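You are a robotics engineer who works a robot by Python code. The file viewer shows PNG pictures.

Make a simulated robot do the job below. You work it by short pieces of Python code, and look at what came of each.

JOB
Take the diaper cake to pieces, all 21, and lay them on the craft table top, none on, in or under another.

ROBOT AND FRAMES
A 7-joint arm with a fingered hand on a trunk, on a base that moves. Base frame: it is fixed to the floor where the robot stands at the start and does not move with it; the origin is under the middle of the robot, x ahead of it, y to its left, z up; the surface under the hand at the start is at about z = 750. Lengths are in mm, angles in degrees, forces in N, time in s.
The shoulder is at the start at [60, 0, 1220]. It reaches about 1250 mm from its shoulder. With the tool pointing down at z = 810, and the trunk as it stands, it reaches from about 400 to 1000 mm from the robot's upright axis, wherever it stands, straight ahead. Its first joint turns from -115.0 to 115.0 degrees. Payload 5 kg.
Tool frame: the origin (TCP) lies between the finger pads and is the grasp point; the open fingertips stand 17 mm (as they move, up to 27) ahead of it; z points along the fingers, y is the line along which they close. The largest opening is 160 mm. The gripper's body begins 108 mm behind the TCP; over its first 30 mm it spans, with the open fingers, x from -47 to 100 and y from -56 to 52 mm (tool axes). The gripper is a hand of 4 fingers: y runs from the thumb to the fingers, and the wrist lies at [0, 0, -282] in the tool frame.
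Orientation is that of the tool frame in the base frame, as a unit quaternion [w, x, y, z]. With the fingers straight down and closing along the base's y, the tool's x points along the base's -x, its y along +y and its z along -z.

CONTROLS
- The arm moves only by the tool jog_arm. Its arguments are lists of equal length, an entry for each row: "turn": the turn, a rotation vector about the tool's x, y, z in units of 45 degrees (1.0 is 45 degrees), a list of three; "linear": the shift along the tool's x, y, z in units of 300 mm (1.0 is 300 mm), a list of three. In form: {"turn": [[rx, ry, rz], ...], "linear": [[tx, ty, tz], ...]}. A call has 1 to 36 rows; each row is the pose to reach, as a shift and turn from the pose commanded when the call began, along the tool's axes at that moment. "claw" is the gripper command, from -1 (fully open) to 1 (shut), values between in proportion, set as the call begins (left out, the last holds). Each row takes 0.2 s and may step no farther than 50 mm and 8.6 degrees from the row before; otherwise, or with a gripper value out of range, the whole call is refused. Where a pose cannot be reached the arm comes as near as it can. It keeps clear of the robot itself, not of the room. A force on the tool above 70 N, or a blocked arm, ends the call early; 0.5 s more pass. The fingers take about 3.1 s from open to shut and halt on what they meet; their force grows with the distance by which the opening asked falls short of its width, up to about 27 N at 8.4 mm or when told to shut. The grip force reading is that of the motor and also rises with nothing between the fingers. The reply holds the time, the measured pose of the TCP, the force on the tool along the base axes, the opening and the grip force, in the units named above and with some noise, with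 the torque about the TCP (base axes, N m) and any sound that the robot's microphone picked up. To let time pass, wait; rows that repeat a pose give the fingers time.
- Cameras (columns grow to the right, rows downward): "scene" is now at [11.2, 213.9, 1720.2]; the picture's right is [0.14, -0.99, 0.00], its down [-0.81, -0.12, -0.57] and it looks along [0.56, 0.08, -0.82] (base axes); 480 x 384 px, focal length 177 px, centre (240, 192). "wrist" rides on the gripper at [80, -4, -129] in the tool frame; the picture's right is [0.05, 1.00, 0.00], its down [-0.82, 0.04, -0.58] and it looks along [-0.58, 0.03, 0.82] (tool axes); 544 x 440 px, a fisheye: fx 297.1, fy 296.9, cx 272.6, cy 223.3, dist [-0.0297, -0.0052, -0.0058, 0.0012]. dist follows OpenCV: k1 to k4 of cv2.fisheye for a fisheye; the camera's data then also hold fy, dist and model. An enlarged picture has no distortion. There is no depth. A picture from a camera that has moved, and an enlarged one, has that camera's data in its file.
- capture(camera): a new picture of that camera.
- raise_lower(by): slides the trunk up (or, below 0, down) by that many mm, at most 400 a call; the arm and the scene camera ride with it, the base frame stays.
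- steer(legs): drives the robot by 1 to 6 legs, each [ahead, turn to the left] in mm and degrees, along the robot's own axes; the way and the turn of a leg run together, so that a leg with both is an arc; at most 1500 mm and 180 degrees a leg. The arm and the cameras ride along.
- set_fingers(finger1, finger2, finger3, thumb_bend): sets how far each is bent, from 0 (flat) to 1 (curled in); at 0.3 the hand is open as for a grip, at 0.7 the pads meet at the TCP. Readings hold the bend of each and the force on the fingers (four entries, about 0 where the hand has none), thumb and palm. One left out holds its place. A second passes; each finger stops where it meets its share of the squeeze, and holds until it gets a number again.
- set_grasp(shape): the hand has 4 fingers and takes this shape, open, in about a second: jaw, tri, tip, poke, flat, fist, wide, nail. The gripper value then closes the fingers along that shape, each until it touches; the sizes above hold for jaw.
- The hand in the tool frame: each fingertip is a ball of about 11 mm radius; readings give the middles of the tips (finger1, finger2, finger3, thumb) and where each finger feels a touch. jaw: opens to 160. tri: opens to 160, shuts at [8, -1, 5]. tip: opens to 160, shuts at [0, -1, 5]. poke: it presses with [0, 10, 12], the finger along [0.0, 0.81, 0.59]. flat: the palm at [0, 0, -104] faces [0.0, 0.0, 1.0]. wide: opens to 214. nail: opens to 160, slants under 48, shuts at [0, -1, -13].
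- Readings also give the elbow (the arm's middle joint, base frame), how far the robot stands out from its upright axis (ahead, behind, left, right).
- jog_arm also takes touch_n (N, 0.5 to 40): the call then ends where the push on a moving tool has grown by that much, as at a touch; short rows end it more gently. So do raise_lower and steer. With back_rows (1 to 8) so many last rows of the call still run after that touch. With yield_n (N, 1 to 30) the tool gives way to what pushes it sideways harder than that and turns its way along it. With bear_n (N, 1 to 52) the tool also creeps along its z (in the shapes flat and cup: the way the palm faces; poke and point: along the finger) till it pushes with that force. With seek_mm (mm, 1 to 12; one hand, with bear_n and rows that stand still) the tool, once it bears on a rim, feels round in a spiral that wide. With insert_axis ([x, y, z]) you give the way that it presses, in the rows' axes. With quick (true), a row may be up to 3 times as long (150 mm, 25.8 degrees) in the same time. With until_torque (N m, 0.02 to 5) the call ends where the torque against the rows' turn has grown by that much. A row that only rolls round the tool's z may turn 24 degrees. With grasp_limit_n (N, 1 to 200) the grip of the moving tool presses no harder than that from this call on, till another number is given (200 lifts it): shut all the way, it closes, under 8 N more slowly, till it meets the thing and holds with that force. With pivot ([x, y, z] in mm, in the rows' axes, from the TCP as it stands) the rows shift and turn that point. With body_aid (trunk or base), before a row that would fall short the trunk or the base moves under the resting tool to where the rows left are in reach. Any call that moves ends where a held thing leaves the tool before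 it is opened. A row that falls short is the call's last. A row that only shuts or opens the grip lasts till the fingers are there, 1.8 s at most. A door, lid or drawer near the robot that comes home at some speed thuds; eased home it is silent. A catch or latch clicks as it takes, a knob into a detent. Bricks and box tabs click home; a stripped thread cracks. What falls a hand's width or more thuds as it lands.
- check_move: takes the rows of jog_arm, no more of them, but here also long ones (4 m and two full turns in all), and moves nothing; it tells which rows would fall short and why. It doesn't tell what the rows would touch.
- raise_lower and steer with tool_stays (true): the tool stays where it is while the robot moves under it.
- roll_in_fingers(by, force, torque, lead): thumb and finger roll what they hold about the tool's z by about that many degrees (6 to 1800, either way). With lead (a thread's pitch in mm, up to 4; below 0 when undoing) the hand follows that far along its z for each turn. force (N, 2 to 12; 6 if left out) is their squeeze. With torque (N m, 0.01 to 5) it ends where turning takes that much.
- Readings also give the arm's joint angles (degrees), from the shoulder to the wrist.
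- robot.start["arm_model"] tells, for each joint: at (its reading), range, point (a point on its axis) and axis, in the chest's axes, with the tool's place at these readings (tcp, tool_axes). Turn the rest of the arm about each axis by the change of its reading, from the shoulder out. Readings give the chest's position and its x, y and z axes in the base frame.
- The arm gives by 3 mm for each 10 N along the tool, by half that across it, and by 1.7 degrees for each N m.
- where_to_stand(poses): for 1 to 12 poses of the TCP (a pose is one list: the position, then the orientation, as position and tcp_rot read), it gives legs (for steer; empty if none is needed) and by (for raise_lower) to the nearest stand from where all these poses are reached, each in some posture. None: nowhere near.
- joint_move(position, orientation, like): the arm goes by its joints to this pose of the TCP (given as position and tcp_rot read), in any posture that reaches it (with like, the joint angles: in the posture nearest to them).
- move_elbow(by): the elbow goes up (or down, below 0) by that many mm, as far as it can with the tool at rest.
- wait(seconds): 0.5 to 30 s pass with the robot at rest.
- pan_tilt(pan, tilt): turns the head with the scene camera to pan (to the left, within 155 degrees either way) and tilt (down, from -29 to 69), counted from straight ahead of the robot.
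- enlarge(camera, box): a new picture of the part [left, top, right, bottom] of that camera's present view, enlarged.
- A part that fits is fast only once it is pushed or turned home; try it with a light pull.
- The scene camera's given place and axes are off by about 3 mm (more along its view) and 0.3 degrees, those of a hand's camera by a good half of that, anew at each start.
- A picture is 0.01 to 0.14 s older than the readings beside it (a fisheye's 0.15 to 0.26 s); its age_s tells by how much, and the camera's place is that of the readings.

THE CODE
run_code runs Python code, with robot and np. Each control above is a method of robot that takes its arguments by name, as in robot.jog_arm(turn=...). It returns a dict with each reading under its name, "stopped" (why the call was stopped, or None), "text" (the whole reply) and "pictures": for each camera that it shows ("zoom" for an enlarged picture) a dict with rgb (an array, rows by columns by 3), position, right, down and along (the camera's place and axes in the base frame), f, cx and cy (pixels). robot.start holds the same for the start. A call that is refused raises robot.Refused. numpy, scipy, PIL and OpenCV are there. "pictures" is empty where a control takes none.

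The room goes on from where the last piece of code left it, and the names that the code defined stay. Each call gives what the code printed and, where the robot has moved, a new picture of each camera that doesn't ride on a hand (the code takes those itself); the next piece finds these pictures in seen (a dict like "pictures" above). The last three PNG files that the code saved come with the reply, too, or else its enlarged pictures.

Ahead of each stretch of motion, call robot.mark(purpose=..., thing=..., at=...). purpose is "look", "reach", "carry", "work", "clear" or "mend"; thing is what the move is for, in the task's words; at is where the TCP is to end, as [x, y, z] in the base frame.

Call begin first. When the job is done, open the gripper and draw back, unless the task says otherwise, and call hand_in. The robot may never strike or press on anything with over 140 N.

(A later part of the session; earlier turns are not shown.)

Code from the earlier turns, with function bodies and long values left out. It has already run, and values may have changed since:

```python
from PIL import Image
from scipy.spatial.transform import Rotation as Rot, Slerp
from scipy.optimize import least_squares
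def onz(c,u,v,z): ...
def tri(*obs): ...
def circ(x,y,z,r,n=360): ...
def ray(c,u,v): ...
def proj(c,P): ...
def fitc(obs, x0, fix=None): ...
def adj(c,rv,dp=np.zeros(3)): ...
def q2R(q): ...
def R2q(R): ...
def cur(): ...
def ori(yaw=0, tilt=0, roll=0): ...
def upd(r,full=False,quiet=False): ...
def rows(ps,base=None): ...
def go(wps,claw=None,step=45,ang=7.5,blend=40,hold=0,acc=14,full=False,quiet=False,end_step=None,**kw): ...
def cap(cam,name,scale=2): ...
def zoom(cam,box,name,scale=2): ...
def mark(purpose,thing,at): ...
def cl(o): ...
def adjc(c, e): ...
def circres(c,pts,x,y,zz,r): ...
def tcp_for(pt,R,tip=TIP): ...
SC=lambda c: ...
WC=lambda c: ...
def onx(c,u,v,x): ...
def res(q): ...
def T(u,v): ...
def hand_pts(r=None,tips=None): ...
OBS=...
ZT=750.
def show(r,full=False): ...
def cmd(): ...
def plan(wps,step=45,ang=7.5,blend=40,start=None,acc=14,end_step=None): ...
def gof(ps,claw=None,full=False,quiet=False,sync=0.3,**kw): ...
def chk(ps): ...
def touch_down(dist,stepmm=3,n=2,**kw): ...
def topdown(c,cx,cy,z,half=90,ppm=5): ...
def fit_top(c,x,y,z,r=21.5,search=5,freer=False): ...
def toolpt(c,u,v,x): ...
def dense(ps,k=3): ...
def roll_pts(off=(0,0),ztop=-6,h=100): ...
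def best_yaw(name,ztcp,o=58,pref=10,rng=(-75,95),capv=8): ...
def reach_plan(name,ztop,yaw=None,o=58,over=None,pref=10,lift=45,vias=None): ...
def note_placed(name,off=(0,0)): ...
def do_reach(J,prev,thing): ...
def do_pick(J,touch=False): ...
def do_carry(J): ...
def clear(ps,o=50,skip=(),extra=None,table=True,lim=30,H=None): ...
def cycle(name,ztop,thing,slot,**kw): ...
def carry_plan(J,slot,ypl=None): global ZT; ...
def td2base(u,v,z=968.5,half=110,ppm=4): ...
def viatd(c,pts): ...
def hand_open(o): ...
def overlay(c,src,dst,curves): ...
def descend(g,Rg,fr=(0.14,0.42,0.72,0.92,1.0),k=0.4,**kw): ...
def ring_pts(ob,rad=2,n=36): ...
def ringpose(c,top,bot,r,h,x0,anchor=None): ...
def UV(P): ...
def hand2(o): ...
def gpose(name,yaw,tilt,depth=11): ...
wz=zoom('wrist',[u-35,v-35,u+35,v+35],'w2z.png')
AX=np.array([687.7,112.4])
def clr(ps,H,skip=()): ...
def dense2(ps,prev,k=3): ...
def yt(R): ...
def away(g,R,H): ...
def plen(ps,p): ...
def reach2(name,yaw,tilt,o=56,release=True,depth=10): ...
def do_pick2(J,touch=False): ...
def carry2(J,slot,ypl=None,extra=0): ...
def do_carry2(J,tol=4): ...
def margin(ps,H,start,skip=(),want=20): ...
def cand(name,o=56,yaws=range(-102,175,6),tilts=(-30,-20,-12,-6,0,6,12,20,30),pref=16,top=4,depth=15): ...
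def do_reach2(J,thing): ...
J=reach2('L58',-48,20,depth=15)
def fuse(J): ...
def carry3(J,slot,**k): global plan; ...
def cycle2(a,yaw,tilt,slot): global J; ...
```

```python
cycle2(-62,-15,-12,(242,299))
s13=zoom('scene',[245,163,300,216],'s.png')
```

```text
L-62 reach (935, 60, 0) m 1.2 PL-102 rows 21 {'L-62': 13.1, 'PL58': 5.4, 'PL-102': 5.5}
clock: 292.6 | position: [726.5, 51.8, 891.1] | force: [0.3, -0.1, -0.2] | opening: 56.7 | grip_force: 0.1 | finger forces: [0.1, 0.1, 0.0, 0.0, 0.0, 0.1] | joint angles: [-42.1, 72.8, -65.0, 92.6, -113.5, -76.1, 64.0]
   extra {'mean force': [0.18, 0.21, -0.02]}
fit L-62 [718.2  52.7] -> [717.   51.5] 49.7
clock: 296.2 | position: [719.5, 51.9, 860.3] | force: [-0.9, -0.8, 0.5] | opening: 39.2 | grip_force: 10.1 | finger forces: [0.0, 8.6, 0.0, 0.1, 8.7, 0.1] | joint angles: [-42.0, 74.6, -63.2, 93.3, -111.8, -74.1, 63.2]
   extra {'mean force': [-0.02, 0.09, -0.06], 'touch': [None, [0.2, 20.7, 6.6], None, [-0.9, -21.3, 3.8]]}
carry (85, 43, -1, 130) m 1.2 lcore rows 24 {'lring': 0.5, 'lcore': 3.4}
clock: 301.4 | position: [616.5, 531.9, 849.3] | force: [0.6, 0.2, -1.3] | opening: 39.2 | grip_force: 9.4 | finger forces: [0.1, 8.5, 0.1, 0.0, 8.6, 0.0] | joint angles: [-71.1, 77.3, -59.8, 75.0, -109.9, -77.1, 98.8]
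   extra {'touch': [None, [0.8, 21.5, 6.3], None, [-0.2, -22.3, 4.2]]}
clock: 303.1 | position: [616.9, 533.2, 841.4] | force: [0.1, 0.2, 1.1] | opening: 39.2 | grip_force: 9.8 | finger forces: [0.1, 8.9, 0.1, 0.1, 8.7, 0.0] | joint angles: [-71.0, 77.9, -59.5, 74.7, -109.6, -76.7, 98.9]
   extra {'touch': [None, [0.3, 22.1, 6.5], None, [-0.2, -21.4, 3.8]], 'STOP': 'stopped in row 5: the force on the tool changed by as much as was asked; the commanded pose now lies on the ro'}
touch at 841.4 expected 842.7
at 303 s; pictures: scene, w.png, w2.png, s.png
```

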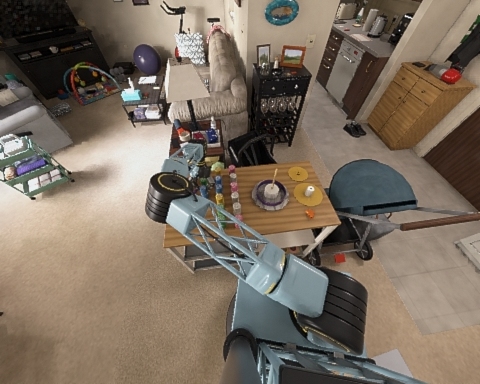

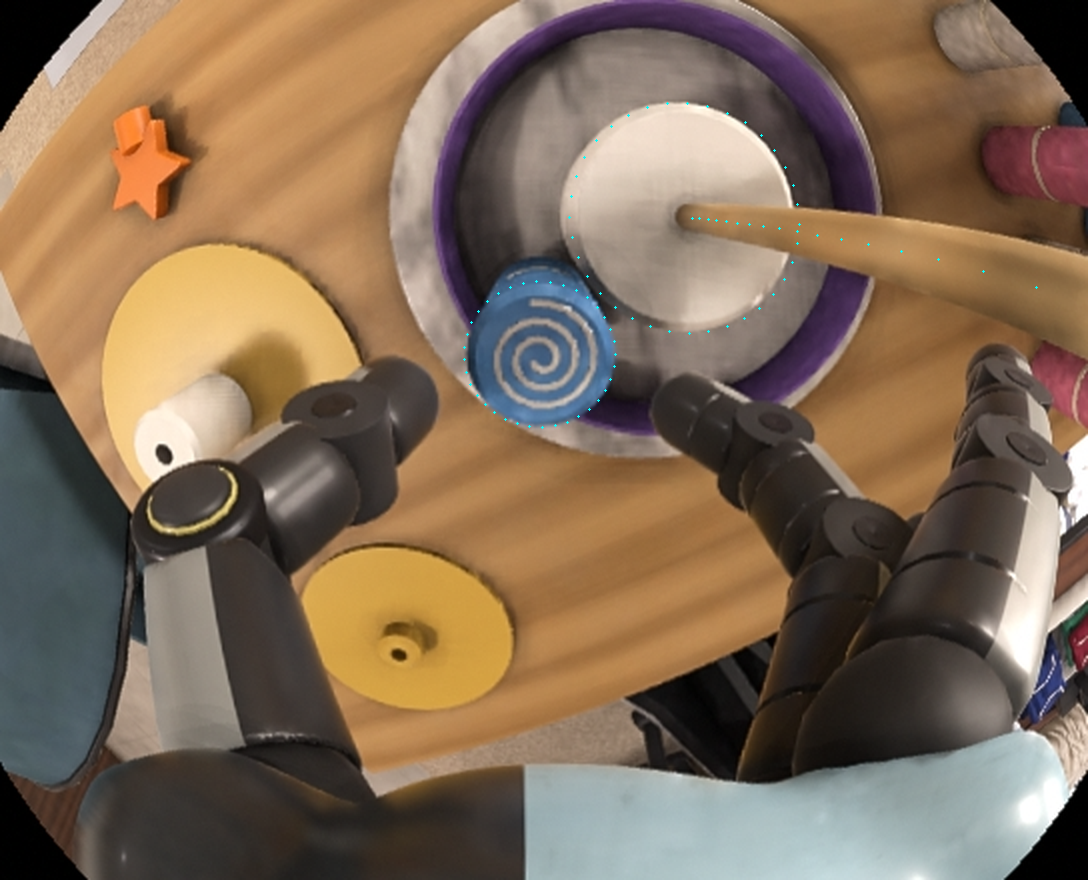

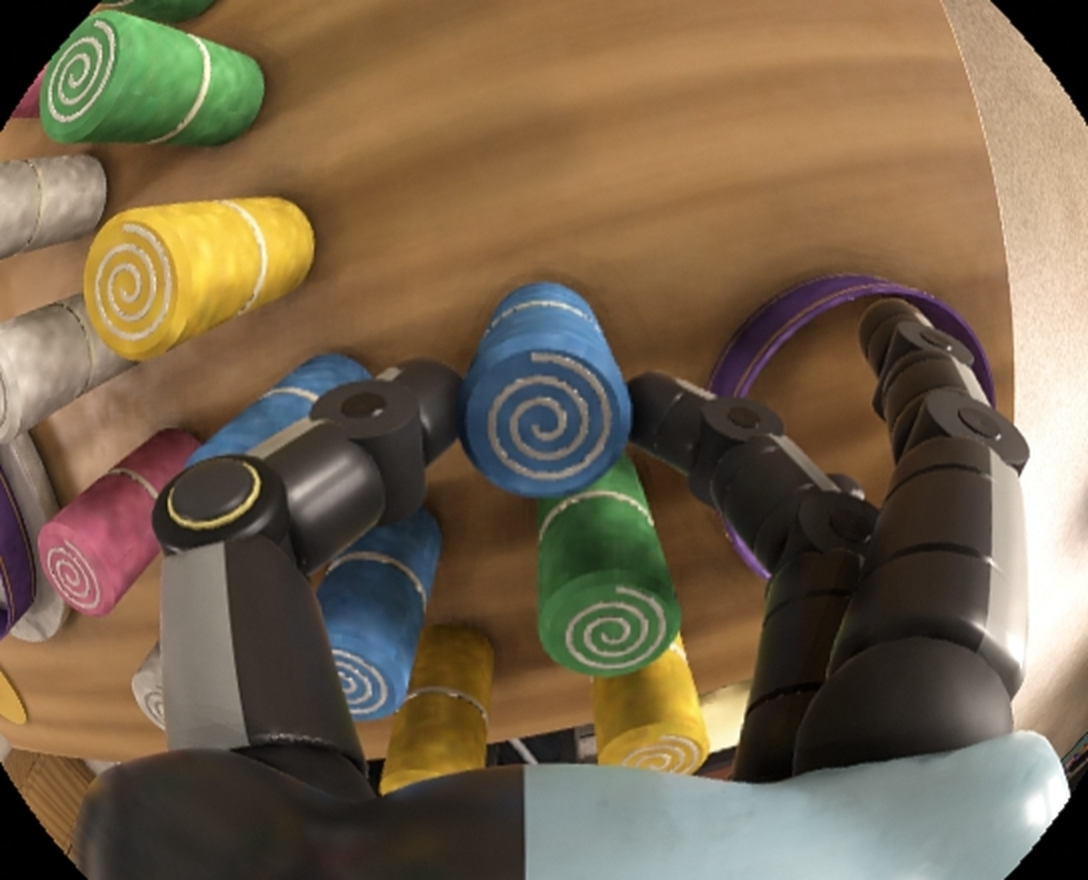

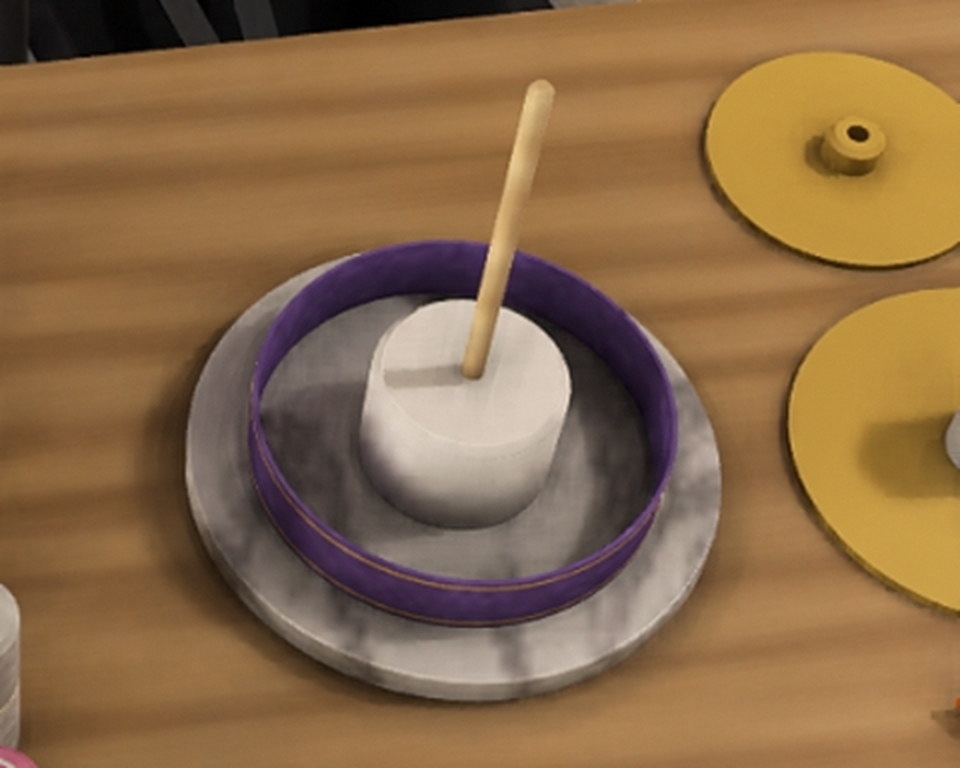

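```python
c=J['c']
lr_w=[(434,215),(445,135),(490,68),(560,18),(720,5),(790,50),(850,120),(876,205),(860,305),(810,380),(640,435),(455,300)]
lr_s=[(251,410),(268,335),(320,275),(400,245),(455,240),(560,265),(640,325),(678,420),(662,495),(600,555),(500,584),(400,574),(310,520),(265,460)]
q,e=fitc([(c,lr_w),(SC(s13),lr_s)],[688,112,803,92]); print(q,e)
for zz in (800,804): print(fitc([(c,lr_w)],[688,112,803,92],{2:zz}))
print('plate',fitc([(c,[(390,215),(405,120),(460,45),(520,2),(420,320),(640,457),(700,455),(560,446),(880,205)])],[688,112,768,120],{2:768}))
rc=fitc([(c,lr_w)],[688,112,803,92],{2:803})[0]; OBS['lring']=(rc[0],rc[1],92.5,769,803,89); OBS['lcore']=(AX[0],AX[1],43,767,826)
def wallpose(yaw,tilt,roll,shift,zb=796):
    R=Rot.from_euler('z',yaw,degrees=True)*Rot.from_euler('x',-roll,degrees=True)*ori(0,tilt)
    d=np.array([-np.sin(np.radians(yaw)),np.cos(np.radians(yaw))])
    return tcp_for(np.r_[rc[:2]+(90.8+shift)*d,zb],R,[0,-1.6,5.2]),R
for tilt in (0,15,25,35):
  for roll,shift in ((0,0),(0,3.5),(6,2)):
    g,R=wallpose(75,tilt,roll,shift); print(tilt,roll,shift,clear([(g,R),(g+[0,0,10],R),(g+[0,0,25],R)],o=20,lim=15),clear([(wallpose(75,tilt,0,shift))],o=1,lim=15,skip=('lring',)))
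```

```text
[686.7 111.8 802.4  93.2] 0.81
(array([686.9, 112.1, 800. ,  94.2]), 0.89)
(array([686.7, 111.3, 804. ,  92.6]), 0.88)
plate (array([687.4, 110.5, 768. , 118.8]), 0.98)
0 0 0 {'lring': (7.1, 0, 15), 'lcore': (-3.6, 0, 21)} {'lcore': (3.3, 0, 22)}
0 0 3.5 {'lring': (3.6, 0, 15), 'lcore': (-0.3, 0, 21)} {'lcore': (6.0, 0, 22)}
0 6 2 {'plate': (14.9, 0, 0), 'lring': (4.9, 0, 15), 'lcore': (3.3, 0, 21)} {'lcore': (4.8, 0, 22)}
15 0 0 {'lring': (7.1, 0, 15), 'lcore': (-3.1, 0, 21)} {'lcore': (3.3, 0, 22)}
15 0 3.5 {'lring': (3.6, 0, 15), 'lcore': (0.0, 0, 22)} {'lcore': (6.2, 0, 22)}
15 6 2 {'lring': (4.9, 0, 15), 'lcore': (3.5, 0, 21)} {'lcore': (4.9, 0, 22)}
25 0 0 {'lring': (7.1, 0, 15), 'lcore': (-2.7, 0, 22)} {'lcore': (3.5, 0, 22)}
25 0 3.5 {'lring': (3.6, 0, 15), 'lcore': (-0.1, 0, 22)} {'lcore': (6.5, 0, 22)}
25 6 2 {'lring': (4.9, 0, 15), 'lcore': (3.7, 0, 21), 'table': (11, 0, 41)} {'lcore': (5.2, 0, 22)}
35 0 0 {'lring': (7.1, 0, 15), 'lcore': (-2.5, 0, 22)} {'lcore': (4.3, 0, 22)}
35 0 3.5 {'lring': (3.6, 0, 15), 'lcore': (0.4, 0, 22)} {'lcore': (7.0, 0, 23)}
35 6 2 {'lring': (4.9, 0, 15), 'lcore': (4.2, 0, 22), 'table': (7, 0, 41)} {'lcore': (5.9, 0, 23)}
at 303 s; pictures: none, as the robot has not moved
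```

```python
rc=np.array([687,111.7]); YW=72
g,Rg=wallpose(YW,0,8,2,793.5); d=np.array([-np.sin(np.radians(YW)),np.cos(np.radians(YW)),0])
print(g,clear([(g,Rg),(g+[0,0,10],Rg),(g+[0,0,25],Rg)],o=20,lim=25))
pre=g+d*10+[0,0,55]; p,R=cmd(); st=(p+[0,0,.5],R)
wps=[(np.r_[p[:2],935],ori(5,-10)),(np.r_[(g+d*35)[:2],935],Rg),(pre,Rg)]
ps=plan(wps,blend=[60,55],start=st); print(margin(ps,hand2(56),st)); ps=[(p,R),st]+ps+[ps[-1]]*2; chk(ps)
```

```text
[596.5 141.1 798.4] {'plate': (11.7, 0, 0), 'lring': (4.9, 0, 15), 'lcore': (3.8, 0, 21), 'table': (18, 0, 30)}
(np.float64(1.1999999999999993), 'PL178', {'PL178': 10.4, 'PL-62': 3.7})
20 every row is in reach
at 303 s; pictures: scene
```

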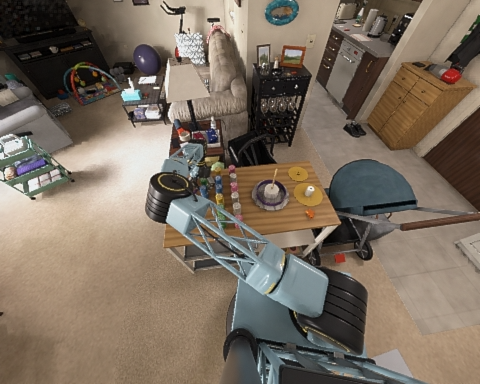

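```python
mark('reach','lower ribbon band',g)
gof(ps,claw=cl(54),grasp_limit_n=200)
wa=cap('wrist','w.png')
overlay(wa,'w.png','w.png',[circ(rc[0],rc[1],803,92.7,90),circ(AX[0],AX[1],824,43,36)])
```

```text
clock: 308.0 | position: [587.4, 145.0, 855.3] | force: [0.1, 0.4, 0.4] | opening: 54.5 | grip_force: 0.1 | finger forces: [0.0, 0.0, 0.0, 0.1, 0.0, 0.0] | joint angles: [-59.0, 55.0, -49.6, 125.0, -98.1, -33.3, -32.9]
   extra {'mean force': [0.27, 0.22, -0.46]}
at 308 s; pictures: scene, w.png
```

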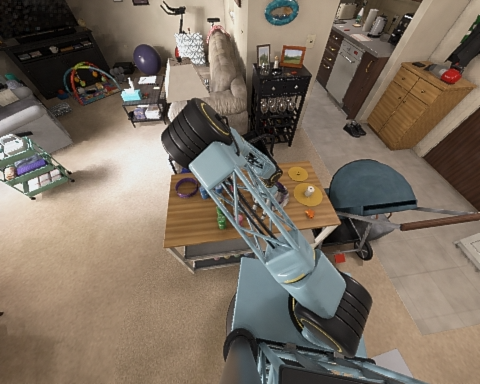

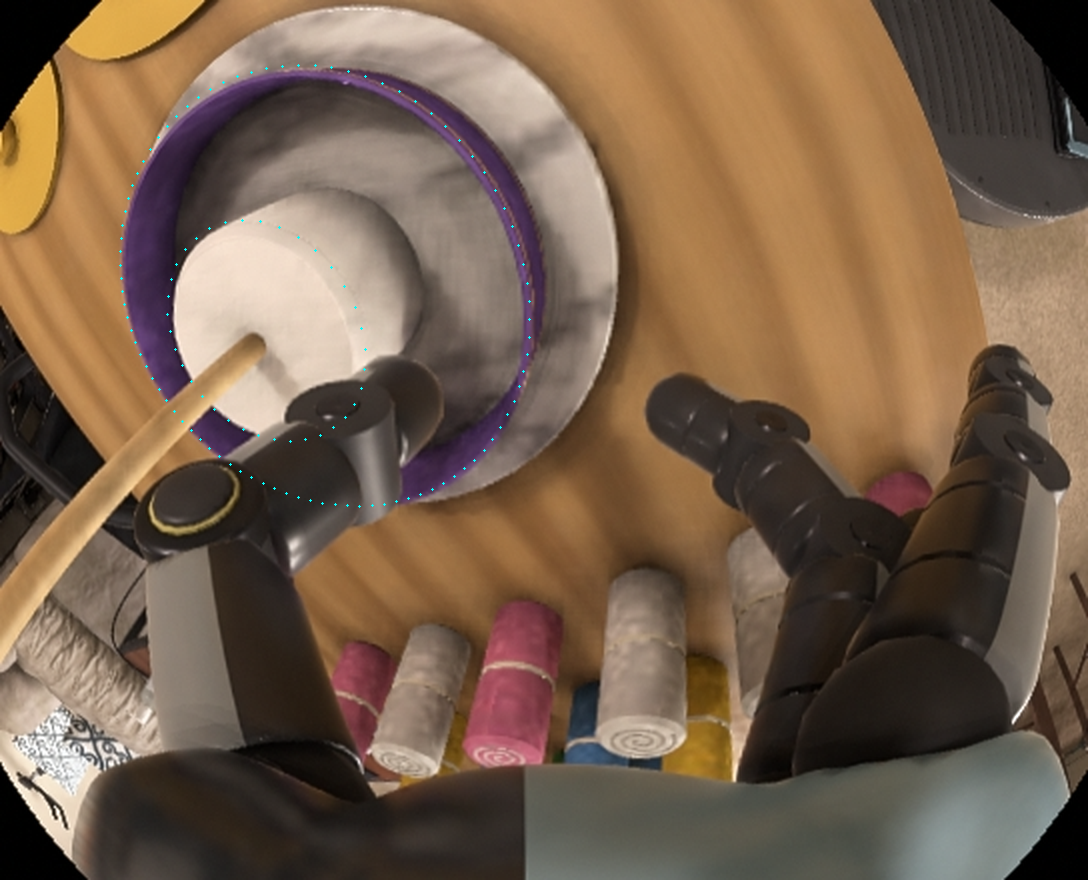

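```python
p,R=cmd(); pm,_=cur(); gc=g+0.4*(p-pm)
fz=[0.05,0.17,0.34,0.53,0.72,0.87,0.96,1.0]; fx=[0.05,0.25,0.6,0.9,1,1,1,1]
ps=[(np.r_[p[:2]+(gc-p)[:2]*a,p[2]+(gc[2]-p[2])*f],Rg) for f,a in zip(fz,fx)]
r=gof(ps,claw=cl(20),sync=0)
assert not r['stopped'] and np.linalg.norm(r['force'])<4
p,R=cmd(); e=g-cur()[0]; print(e)
r=gof([(p+0.6*e,R)]*5,claw=1,grasp_limit_n=25,full=True)
del OBS['lring']; zgl=cur()[0][2]
if r['finger forces'][1]>5 and r['finger forces'][4]>5:
    mark('carry','lower ribbon band',np.r_[T(75,85),782])
    p,R=cmd(); gof(plan([(p+[0,0,40],R)],step=12,acc=6),full=True)
wa=cap('wrist','w.png')
```

```text
clock: 309.9 | position: [597.1, 140.3, 797.5] | force: [0.6, -0.2, -0.3] | opening: 20.4 | grip_force: 0.1 | finger forces: [0.0, 0.1, 0.0, 0.0, 0.0, 0.0] | joint angles: [-54.6, 60.2, -44.3, 122.2, -90.1, -31.4, -39.7]
[-0.6  0.8  0.9]
clock: 312.1 | position: [597.0, 141.1, 798.7] | force: [-0.6, -0.3, 0.9] | opening: 0.3 | grip_force: 24.9 | finger forces: [0.0, 22.6, 0.0, 0.1, 22.5, 0.1] | fingertips: [[30.3, 99.9, 3.2], [0.6, 8.1, 6.8], [-30.2, 100.6, 3.3], [0.4, -11.6, 2.8]] | joint angles: [-54.6, 60.1, -44.4, 122.2, -90.3, -31.4, -39.6] | elbow: [342.4, 351.0, 1437.7] | tcp_rot: [0.04, -0.588, 0.806, -0.055] | moment: [-0.02, 0.04, 0.02]
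   extra {'mean force': [-0.06, 0.07, 0.01], 'touch': [None, [0.1, 0.1, 5.7], None, [0.1, -2.7, 2.9]]}
clock: 313.4 | position: [596.7, 142.0, 839.4] | force: [-0.3, 0.5, 1.1] | opening: 0.3 | grip_force: 25.4 | finger forces: [0.1, 22.6, 0.0, 0.0, 22.5, 0.1] | fingertips: [[30.3, 99.9, 3.2], [0.6, 8.1, 6.8], [-30.1, 99.3, 3.5], [0.4, -11.6, 2.8]] | joint angles: [-57.0, 56.6, -48.0, 123.5, -96.5, -33.0, -34.9] | elbow: [322.0, 343.6, 1463.0] | tcp_rot: [0.04, -0.586, 0.807, -0.055] | moment: [0.01, 0.01, 0.01]
   extra {'touch': [None, [0.0, -0.4, 5.4], None, [0.1, -2.4, 2.7]]}
at 313 s; pictures: scene, w.png
```

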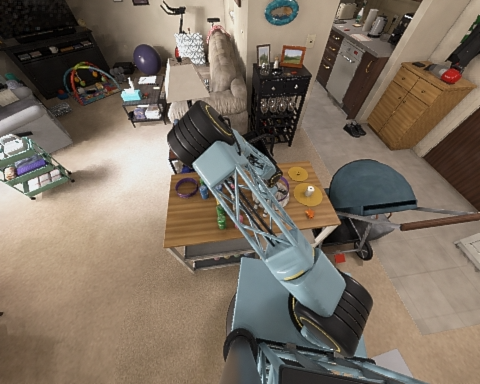

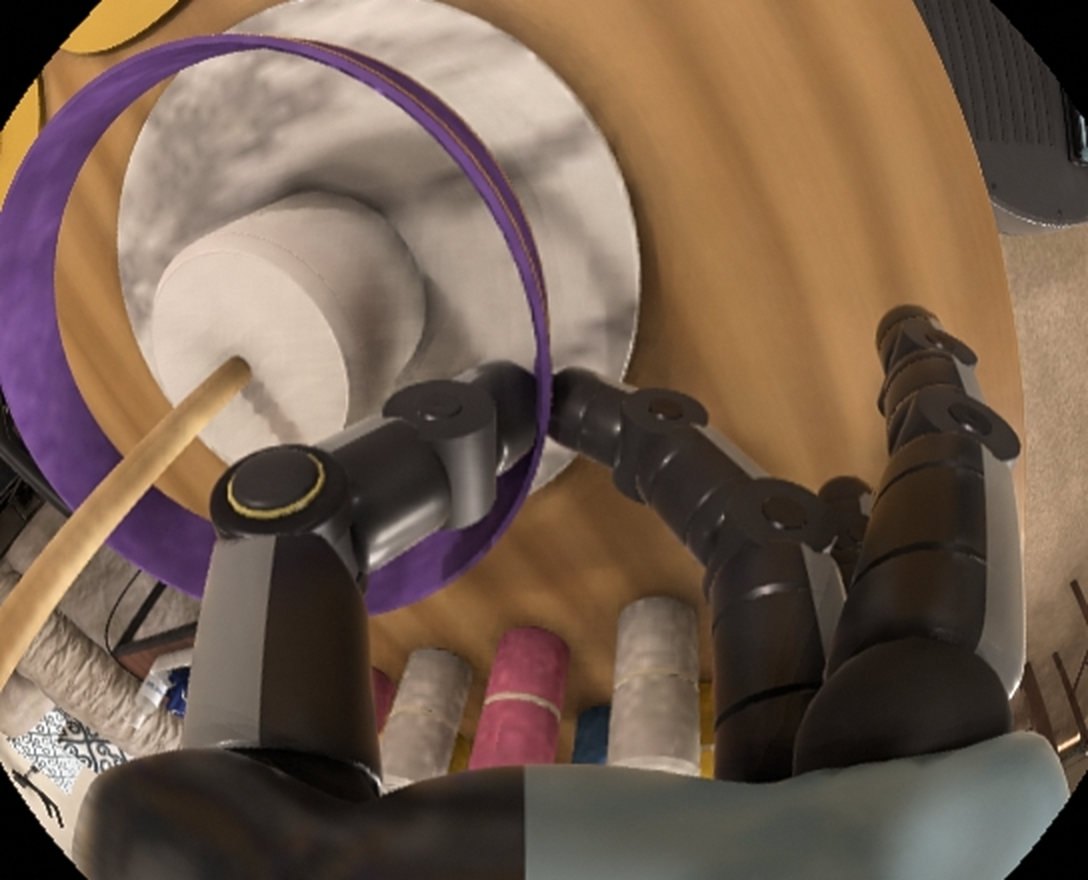

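```python
p,R=cur()
top=[(2,212),(40,135),(100,78),(170,43),(230,34),(320,55),(400,100),(470,165),(520,245),(546,330),(549,420),(520,510),(470,568),(420,600),(375,613),(200,597),(130,563),(70,512),(25,445),(2,385)]
p_in=[(54,270),(62,200),(100,135),(160,80),(60,350),(85,410),(200,515)]
def ringpose2(c,top,botin,r,h,x0,anchor):
    def curve(q,dz,rr=r): return q[:3]+Rot.from_rotvec(np.radians([q[3],q[4],0])).apply(circ(0,0,dz,rr,240))
    def res(q):
        o=[]
        for pts,dz,rr in((top,h,r),(botin,0,r-3)):
            C=proj(c,curve(q,dz,rr))
            for uv in pts:
                dd=np.linalg.norm(C-np.array(uv),axis=1); i=dd.argmin(); t=C[(i+1)%240]-C[i-1]; t/=np.linalg.norm(t); e=np.array(uv)-C[i]; o.append(e[0]*t[1]-e[1]*t[0])
        a=Rot.from_rotvec(np.radians([q[3],q[4],0])).inv().apply(anchor-q[:3]); o.append(3*(np.hypot(a[0],a[1])-(r-1.6)))
        return o
    s=least_squares(res,x0,loss='soft_l1'); return s.x,np.std(s.fun),curve
q,e,curve=ringpose2(wa,top,p_in,92.7,34,[686,112,825,0,0],p+R.apply([0,-1.5,4.8])); print(q,e)
overlay(wa,'w.png','w.png',[curve(q,0,89.7)[::3],curve(q,34)[::3]])
print('lowest',curve(q,0)[:,2].min(),'highest',curve(q,0)[:,2].max(),p)
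```

```text
[685.4 104.6 825.6  -3.4  -8.7] 1.6993487717136895
lowest 810.6315123997963 highest 840.6160596818884 [596.7 142.  839.4]
at 313 s; pictures: w.png
```

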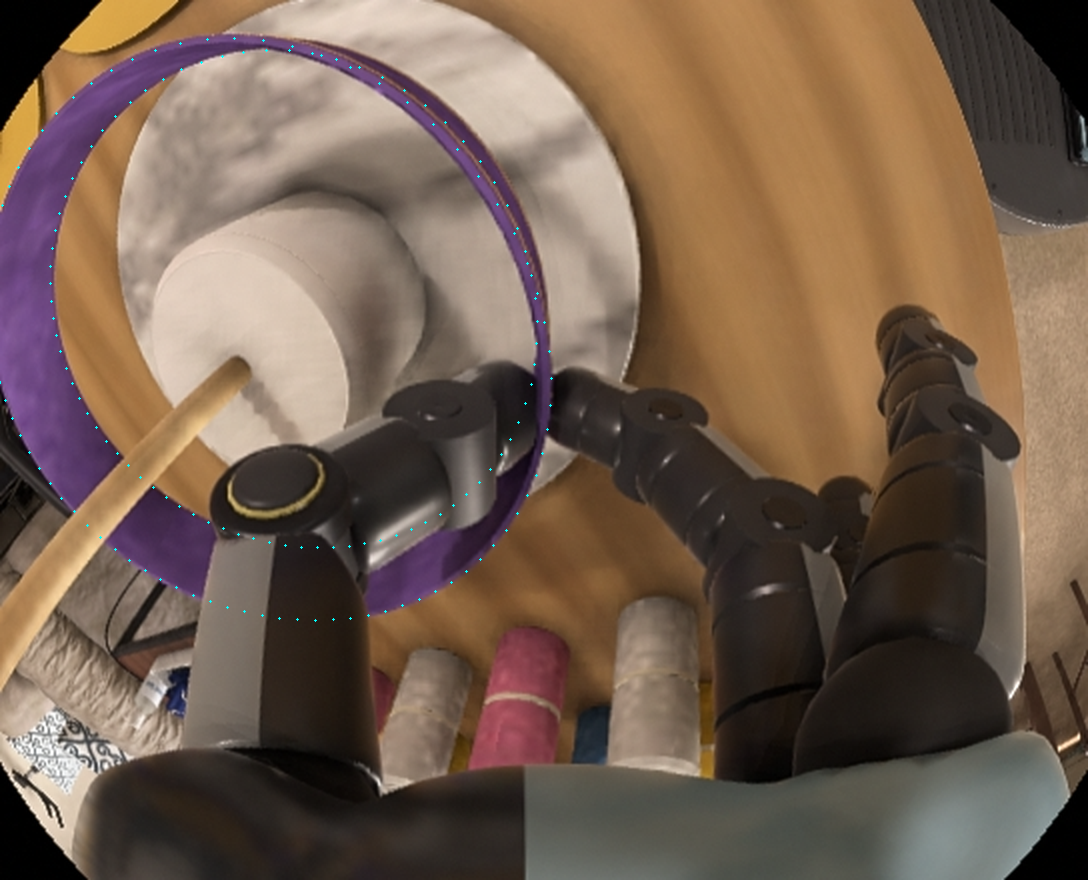

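```python
p,R=cur(); Rq=Rot.from_rotvec(np.radians([q[3],q[4],0]))
X=np.vstack([q[:3]+Rq.apply(circ(0,0,z,91,72)) for z in (2,17,32)]); ex=np.c_[R.inv().apply(X-p),np.full(len(X),2.)]
cin=R.inv().apply(q[:3]-p); Rp=Rq.inv()*R
pl=np.r_[T(135,150),ZT+1]-Rp.apply(cin); print(pl,UV(pl))
p,R=cmd()
wps=[(p+[0,0,262],R),(np.r_[pl[:2]+[15,-30],1020],Rp),(pl+[0,0,11],Rp)]
ps=plan(wps,step=40,blend=[60,120],acc=8)
H=np.vstack([hand2(2),ex]); c_=clr([(p,R)]+dense2(ps,(p,R)),H); print(len(ps),{k:round(float(v.min()),1) for k,v in c_.items() if v.min()<45}); chk(ps)
mark('carry','lower ribbon band',pl)
assert min(v.min() for v in c_.values())>8
r=gof(ps)
wa=cap('wrist','w2.png')
if not r['stopped']: r=touch_down(cur()[0][2]-pl[2]+7,stepmm=2.7,n=2,full=True)
wa=cap('wrist','w.png')
```

```text
[354.9 627.6 780.2] [76.8 77.8]
28 {'plate': 43.3, 'dowel': 34.3, 'lcore': 28.3}
28 every row is in reach
clock: 319.4 | position: [356.0, 630.2, 789.0] | force: [0.0, -0.2, -1.5] | opening: 0.3 | grip_force: 25.1 | finger forces: [0.0, 21.4, 0.0, 0.0, 21.5, 0.0] | joint angles: [-98.1, 70.4, -49.7, 95.9, -109.1, -50.8, 34.3]
   extra {'touch': [None, [0.0, -0.3, 4.7], None, [-0.4, -2.6, 2.6]]}
   OFF [ 1.1  2.6 -2.2] [-0.  -0.2 -0.2]
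clock: 321.2 | position: [355.3, 629.2, 779.6] | force: [0.0, -0.2, -0.3] | opening: 0.3 | grip_force: 24.7 | finger forces: [0.0, 21.8, 0.0, 0.0, 21.8, 0.0] | fingertips: [[30.3, 99.9, 3.2], [0.7, 7.1, 4.5], [-30.1, 99.3, 3.5], [0.4, -11.6, 2.8]] | joint angles: [-97.8, 71.1, -49.0, 95.8, -108.5, -50.1, 33.9] | elbow: [25.6, 481.9, 1351.3] | tcp_rot: [-0.002, -0.586, 0.811, 0.011] | moment: [0.0, 0.01, -0.02]
   extra {'touch': [None, [-0.3, 0.0, 4.0], None, [0.0, -1.9, 3.3]], 'STOP': 'stopped in row 6: the force on the tool changed by as much as was asked; the commanded pose now lies on the ro'}
at 321 s; pictures: scene, w2.png, w.png
```

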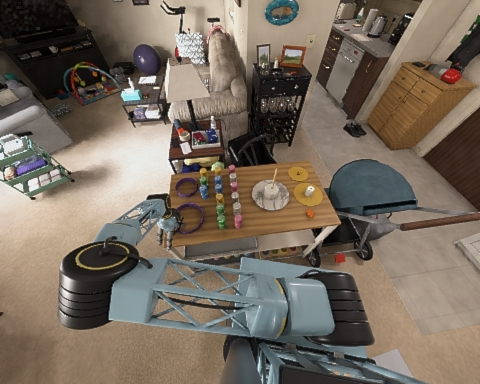

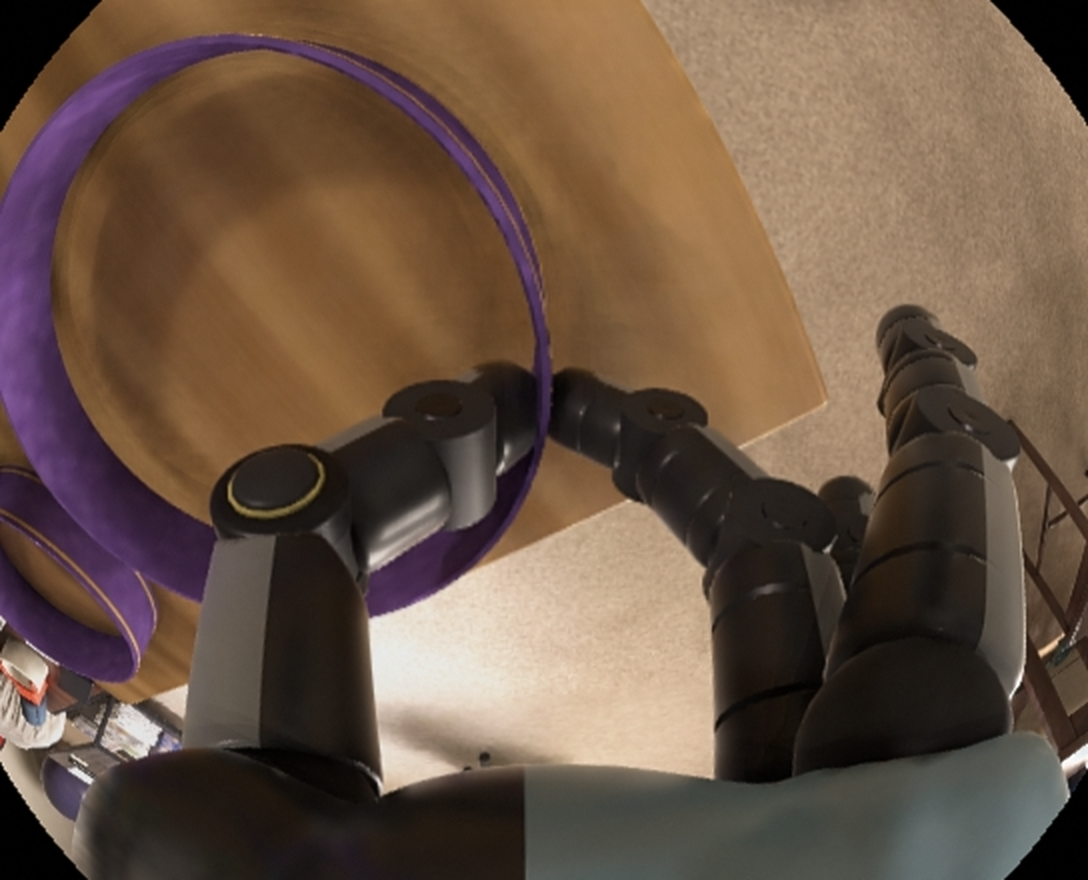

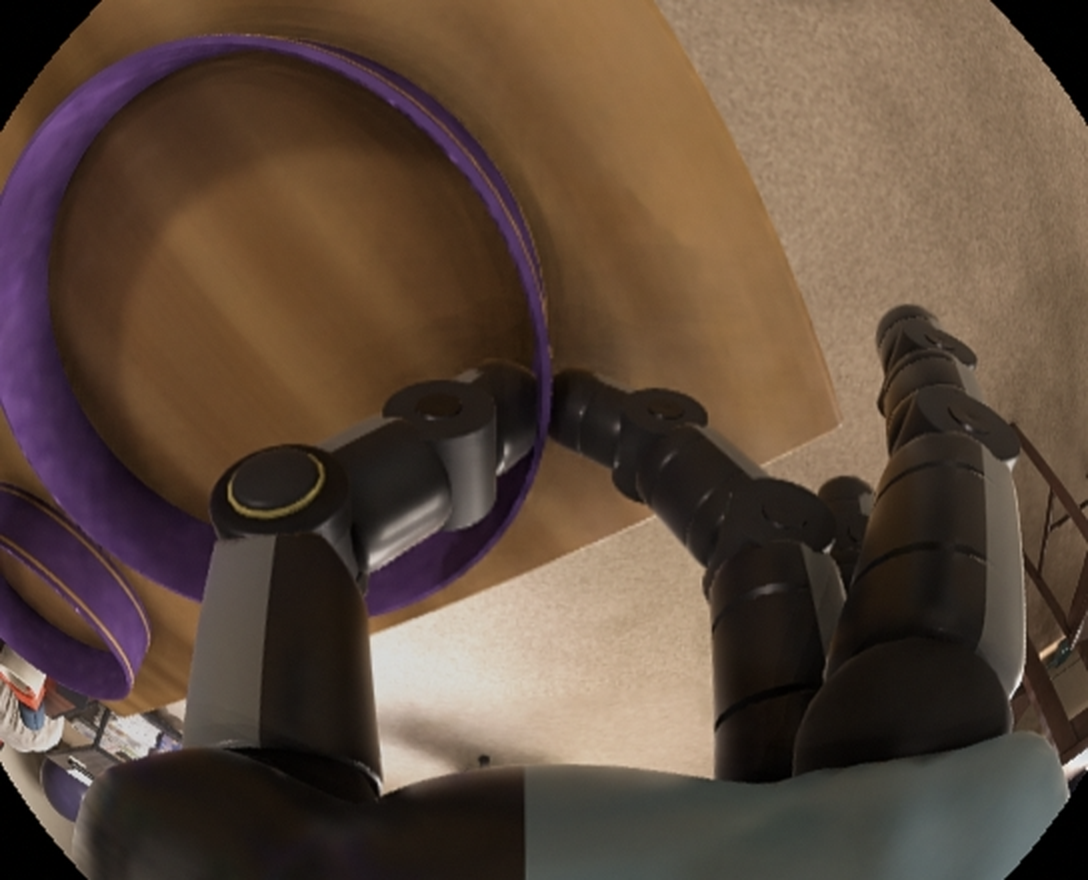

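```python
p,R=cmd(); st=(p+[0,0,.5],R); end=np.array([405,520,1150.])
wps=[(p+[0,0,200],R),(end,ori(45,0))]
ps=[(p,R),st]+plan(wps,blend=[110],start=st,step=42,acc=10)
c_=clr(dense2(ps,(p,R)),hand_open(160)); print({k:round(float(v.min()),1) for k,v in c_.items() if v.min()<40}); chk(ps)
mark('clear','lower ribbon band',end)
gof(ps,claw=-1,grasp_limit_n=200,full=True)
wf=cap('wrist','w.png')
sf=zoom('scene',[158,145,345,275],'s.png')
a=Image.fromarray(wz['rgb']).crop((225,240,335,350)).resize((880,880),Image.BICUBIC); a.save('foot.png')
```

```text
{}
15 every row is in reach
clock: 327.7 | position: [406.2, 519.8, 1147.8] | force: [0.2, -0.8, -0.3] | opening: 159.4 | grip_force: 0.3 | finger forces: [0.0, 0.0, 0.1, 0.0, 0.0, 0.0] | fingertips: [[30.4, 122.0, -13.3], [-0.1, 91.2, 6.1], [-30.4, 123.8, -15.4], [-0.8, -93.3, 3.8]] | joint angles: [-105.2, 40.3, -69.8, 103.9, -138.5, -66.4, 66.6] | elbow: [10.9, 332.5, 1586.0] | tcp_rot: [0.0, -0.382, 0.924, 0.0] | moment: [0.02, 0.0, -0.02]
at 328 s; pictures: scene, w.png, s.png, foot.png
```

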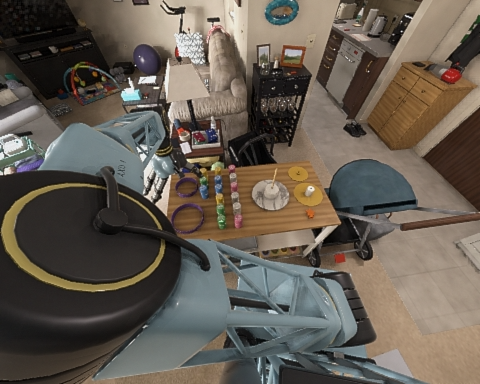

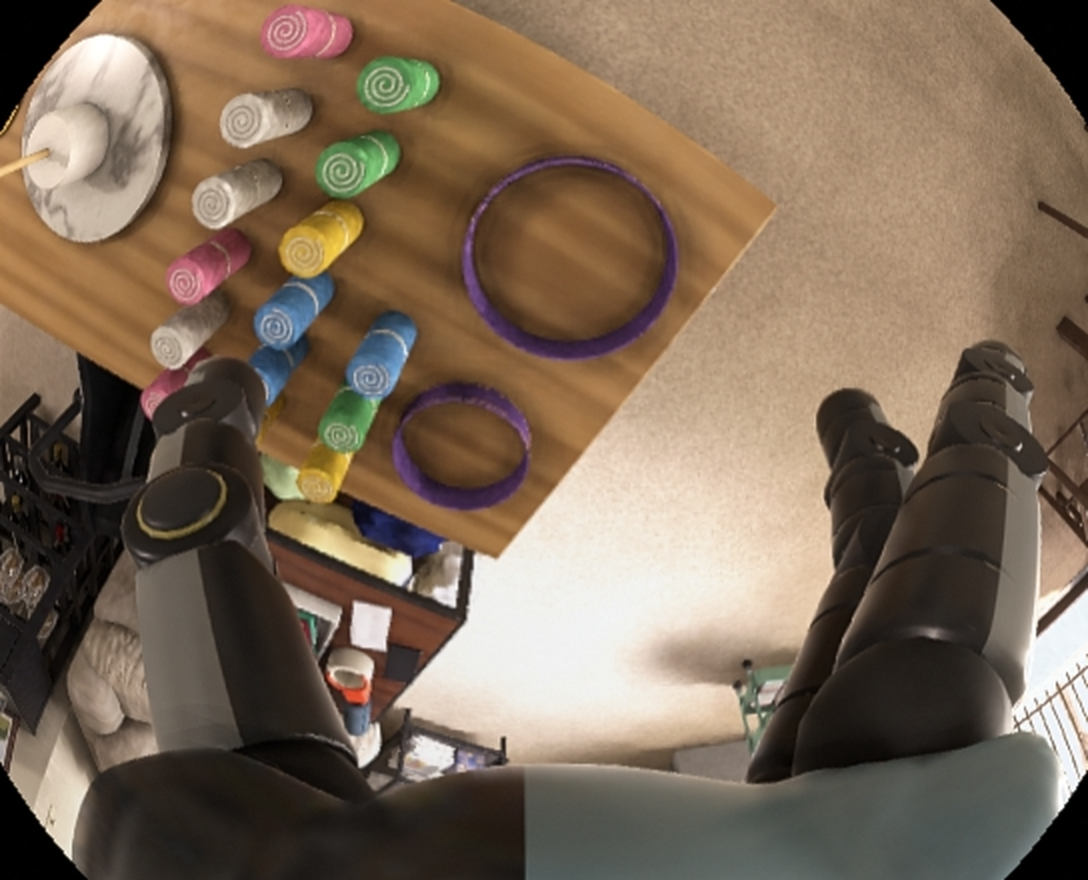

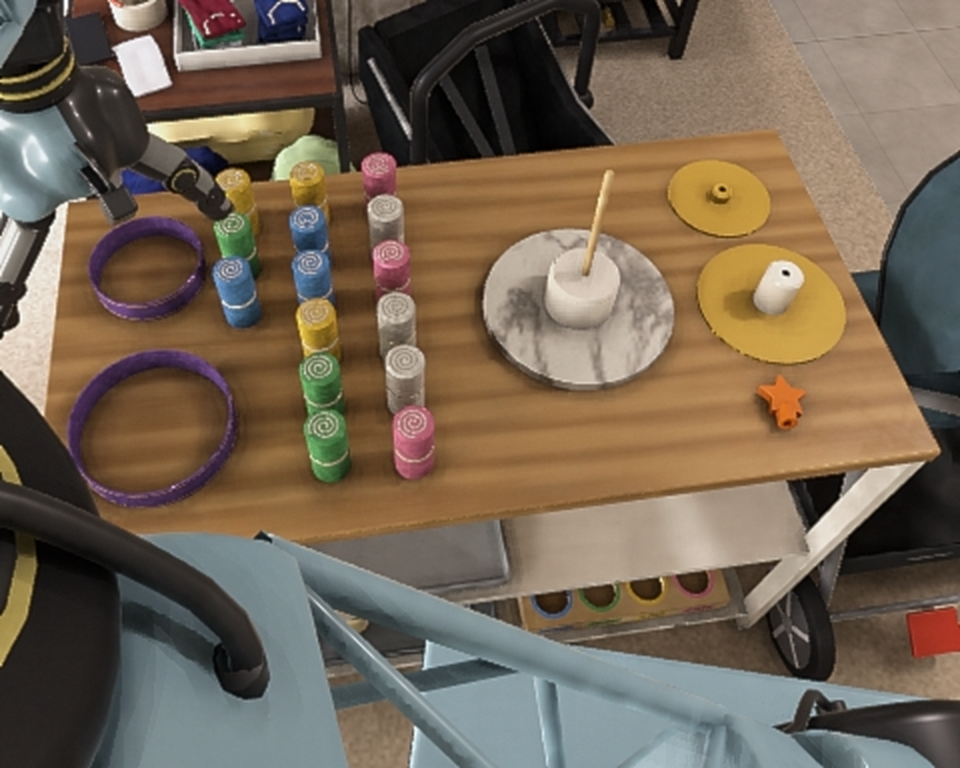

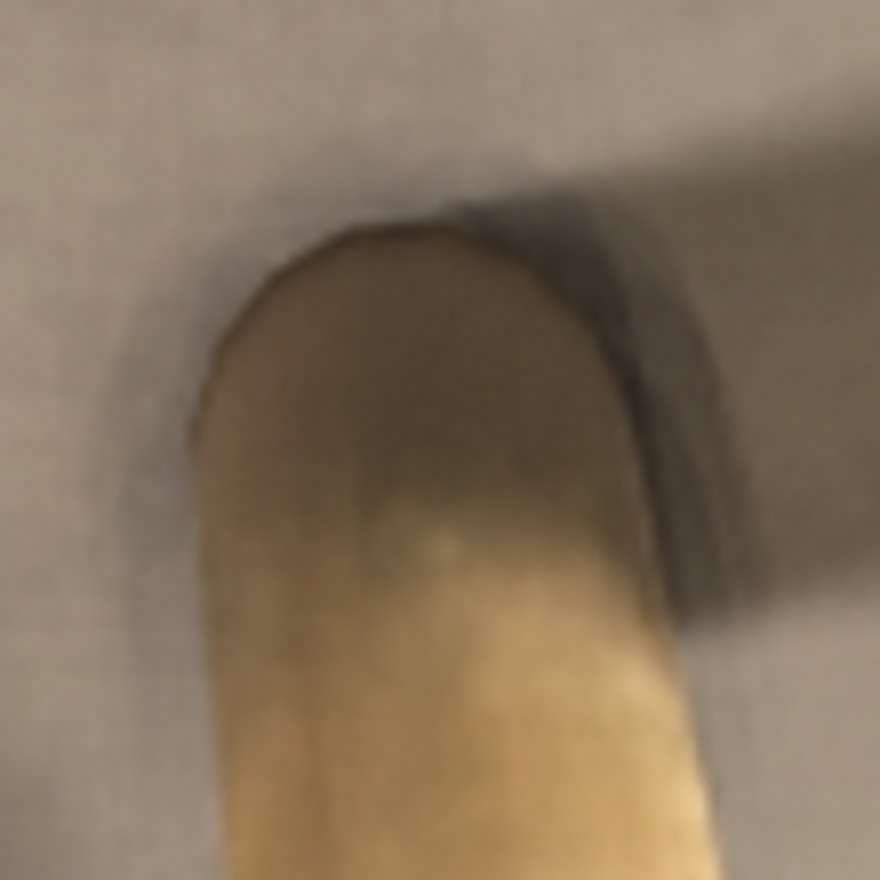

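```python
p,R=cur(); OBS['Plring']=tuple(T(135,150))+(93,750,786,89)
Rl=ori(0,36); look=np.array([676,113.5,868.])
print(clear([(look,Rl)],o=60,lim=40))
wps=[([610,140,965],ori(5,30)),(look,Rl)]
ps=plan(wps,blend=[70],step=44,acc=11); ps+=[ps[-1]]*2
c_=clr(dense2(ps,cmd()),hand2(60)); print({k:round(float(v.min()),1) for k,v in c_.items() if v.min()<40}); chk(ps)
assert min(v.min() for v in c_.values())>8
mark('look','dowel of the cake base: is it a separate piece',look)
gof(ps,claw=cl(60),full=True)
wn=cap('wrist','w.png')
u,v=proj(wn,[AX[0],AX[1],828])[0]/2
wz2=zoom('wrist',[u-30,max(v-30,0),u+30,max(v-30,0)+60],'w2z.png'); print(wz2['f'])
```

```text
{'dowel': (26.4, 0, 15), 'lcore': (26.1, 0, 0)}
{'dowel': 25.8, 'lcore': 26.1}
19 every row is in reach
clock: 333.7 | position: [673.3, 113.3, 869.5] | force: [-0.2, -0.6, 0.4] | opening: 60.5 | grip_force: 0.0 | finger forces: [0.1, 0.1, 0.1, 0.0, 0.1, 0.0] | fingertips: [[28.9, 124.4, -15.2], [0.1, 39.9, 5.8], [-29.6, 124.8, -14.2], [0.1, -43.6, 3.9]] | joint angles: [-52.5, 55.0, -43.3, 131.2, -27.2, -34.2, -28.4] | elbow: [342.8, 319.1, 1475.0] | tcp_rot: [0.31, -0.001, 0.951, 0.001] | moment: [0.01, 0.01, 0.01]
   extra {'mean force': [0.08, -0.53, 0.02]}
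2029.4
at 334 s; pictures: scene, w.png, w2z.png
```

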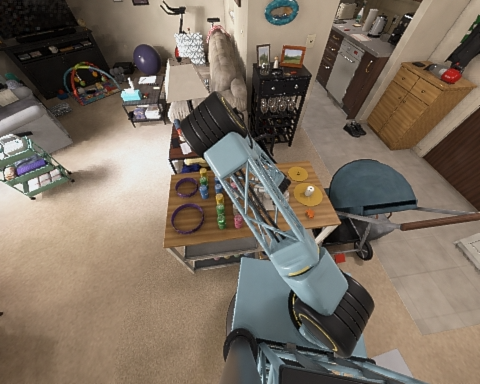

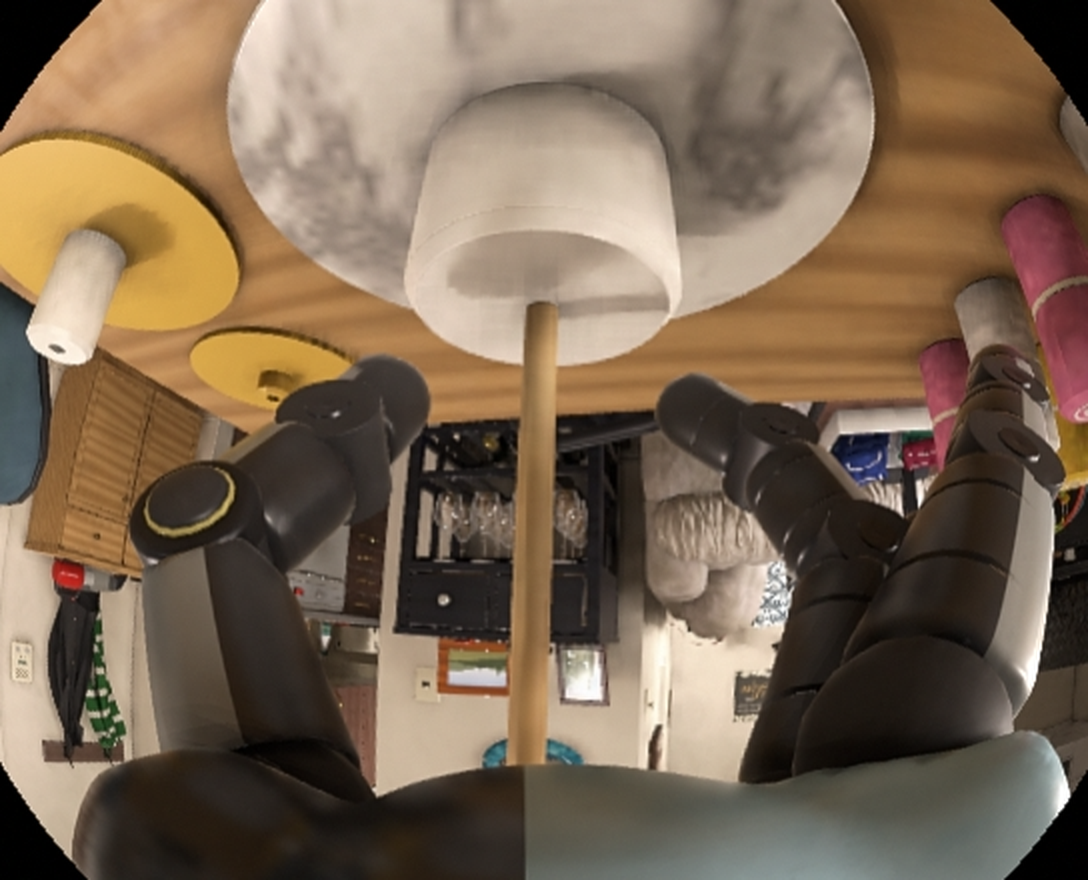

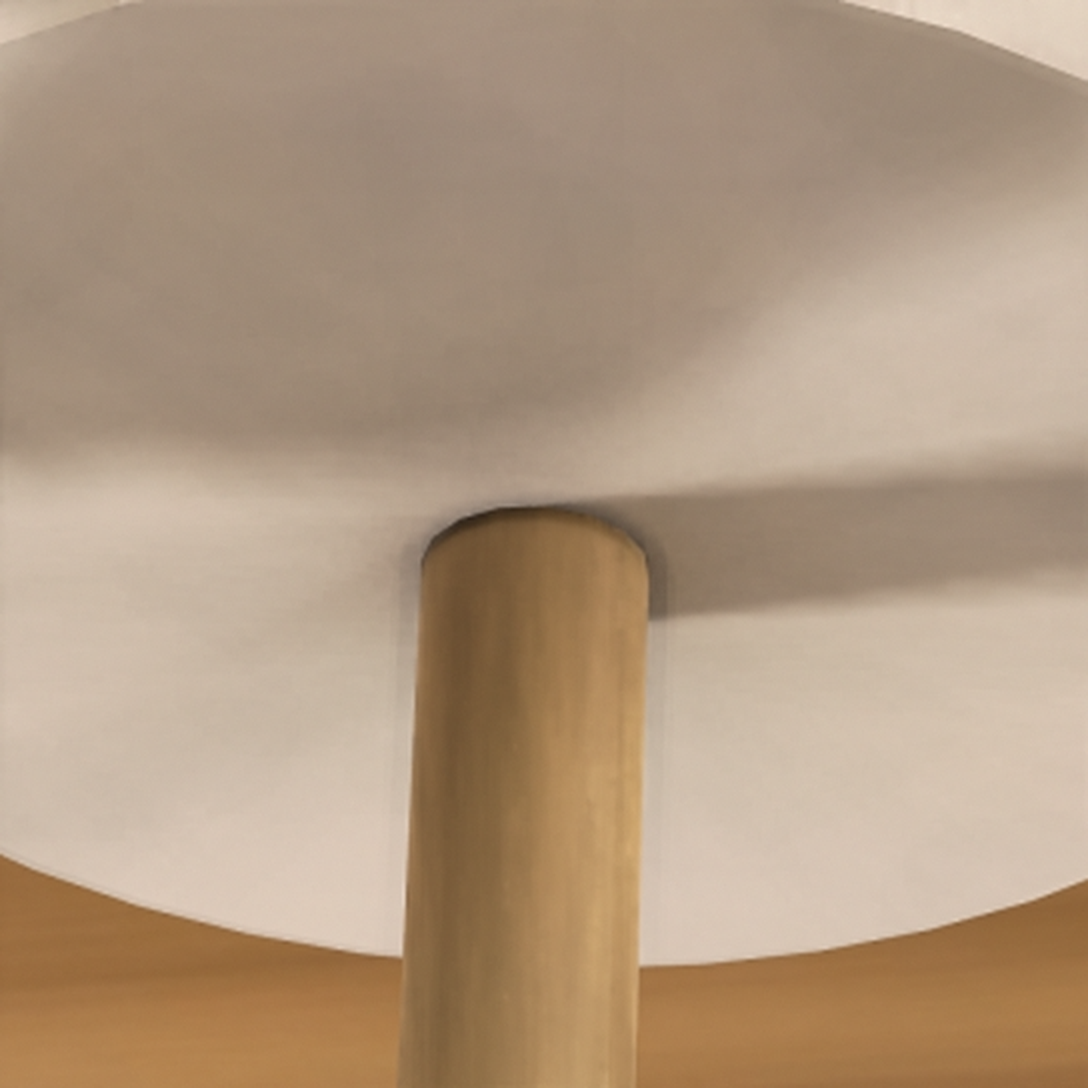

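```python
a=Image.new('RGB',(1200,1000))
a.paste(Image.fromarray(wz2['rgb']).crop((195,235,345,335)).resize((1200,800),Image.BICUBIC),(0,0)); a.crop((0,0,1200,800)).save('foot.png')
zj=zoom('wrist',[215,25,330,110],'w2z.png')
zh=zoom('wrist',[8,150,58,200],'hole.png',1)
```

```text
at 334 s; pictures: foot.png, w2z.png, hole.png
```

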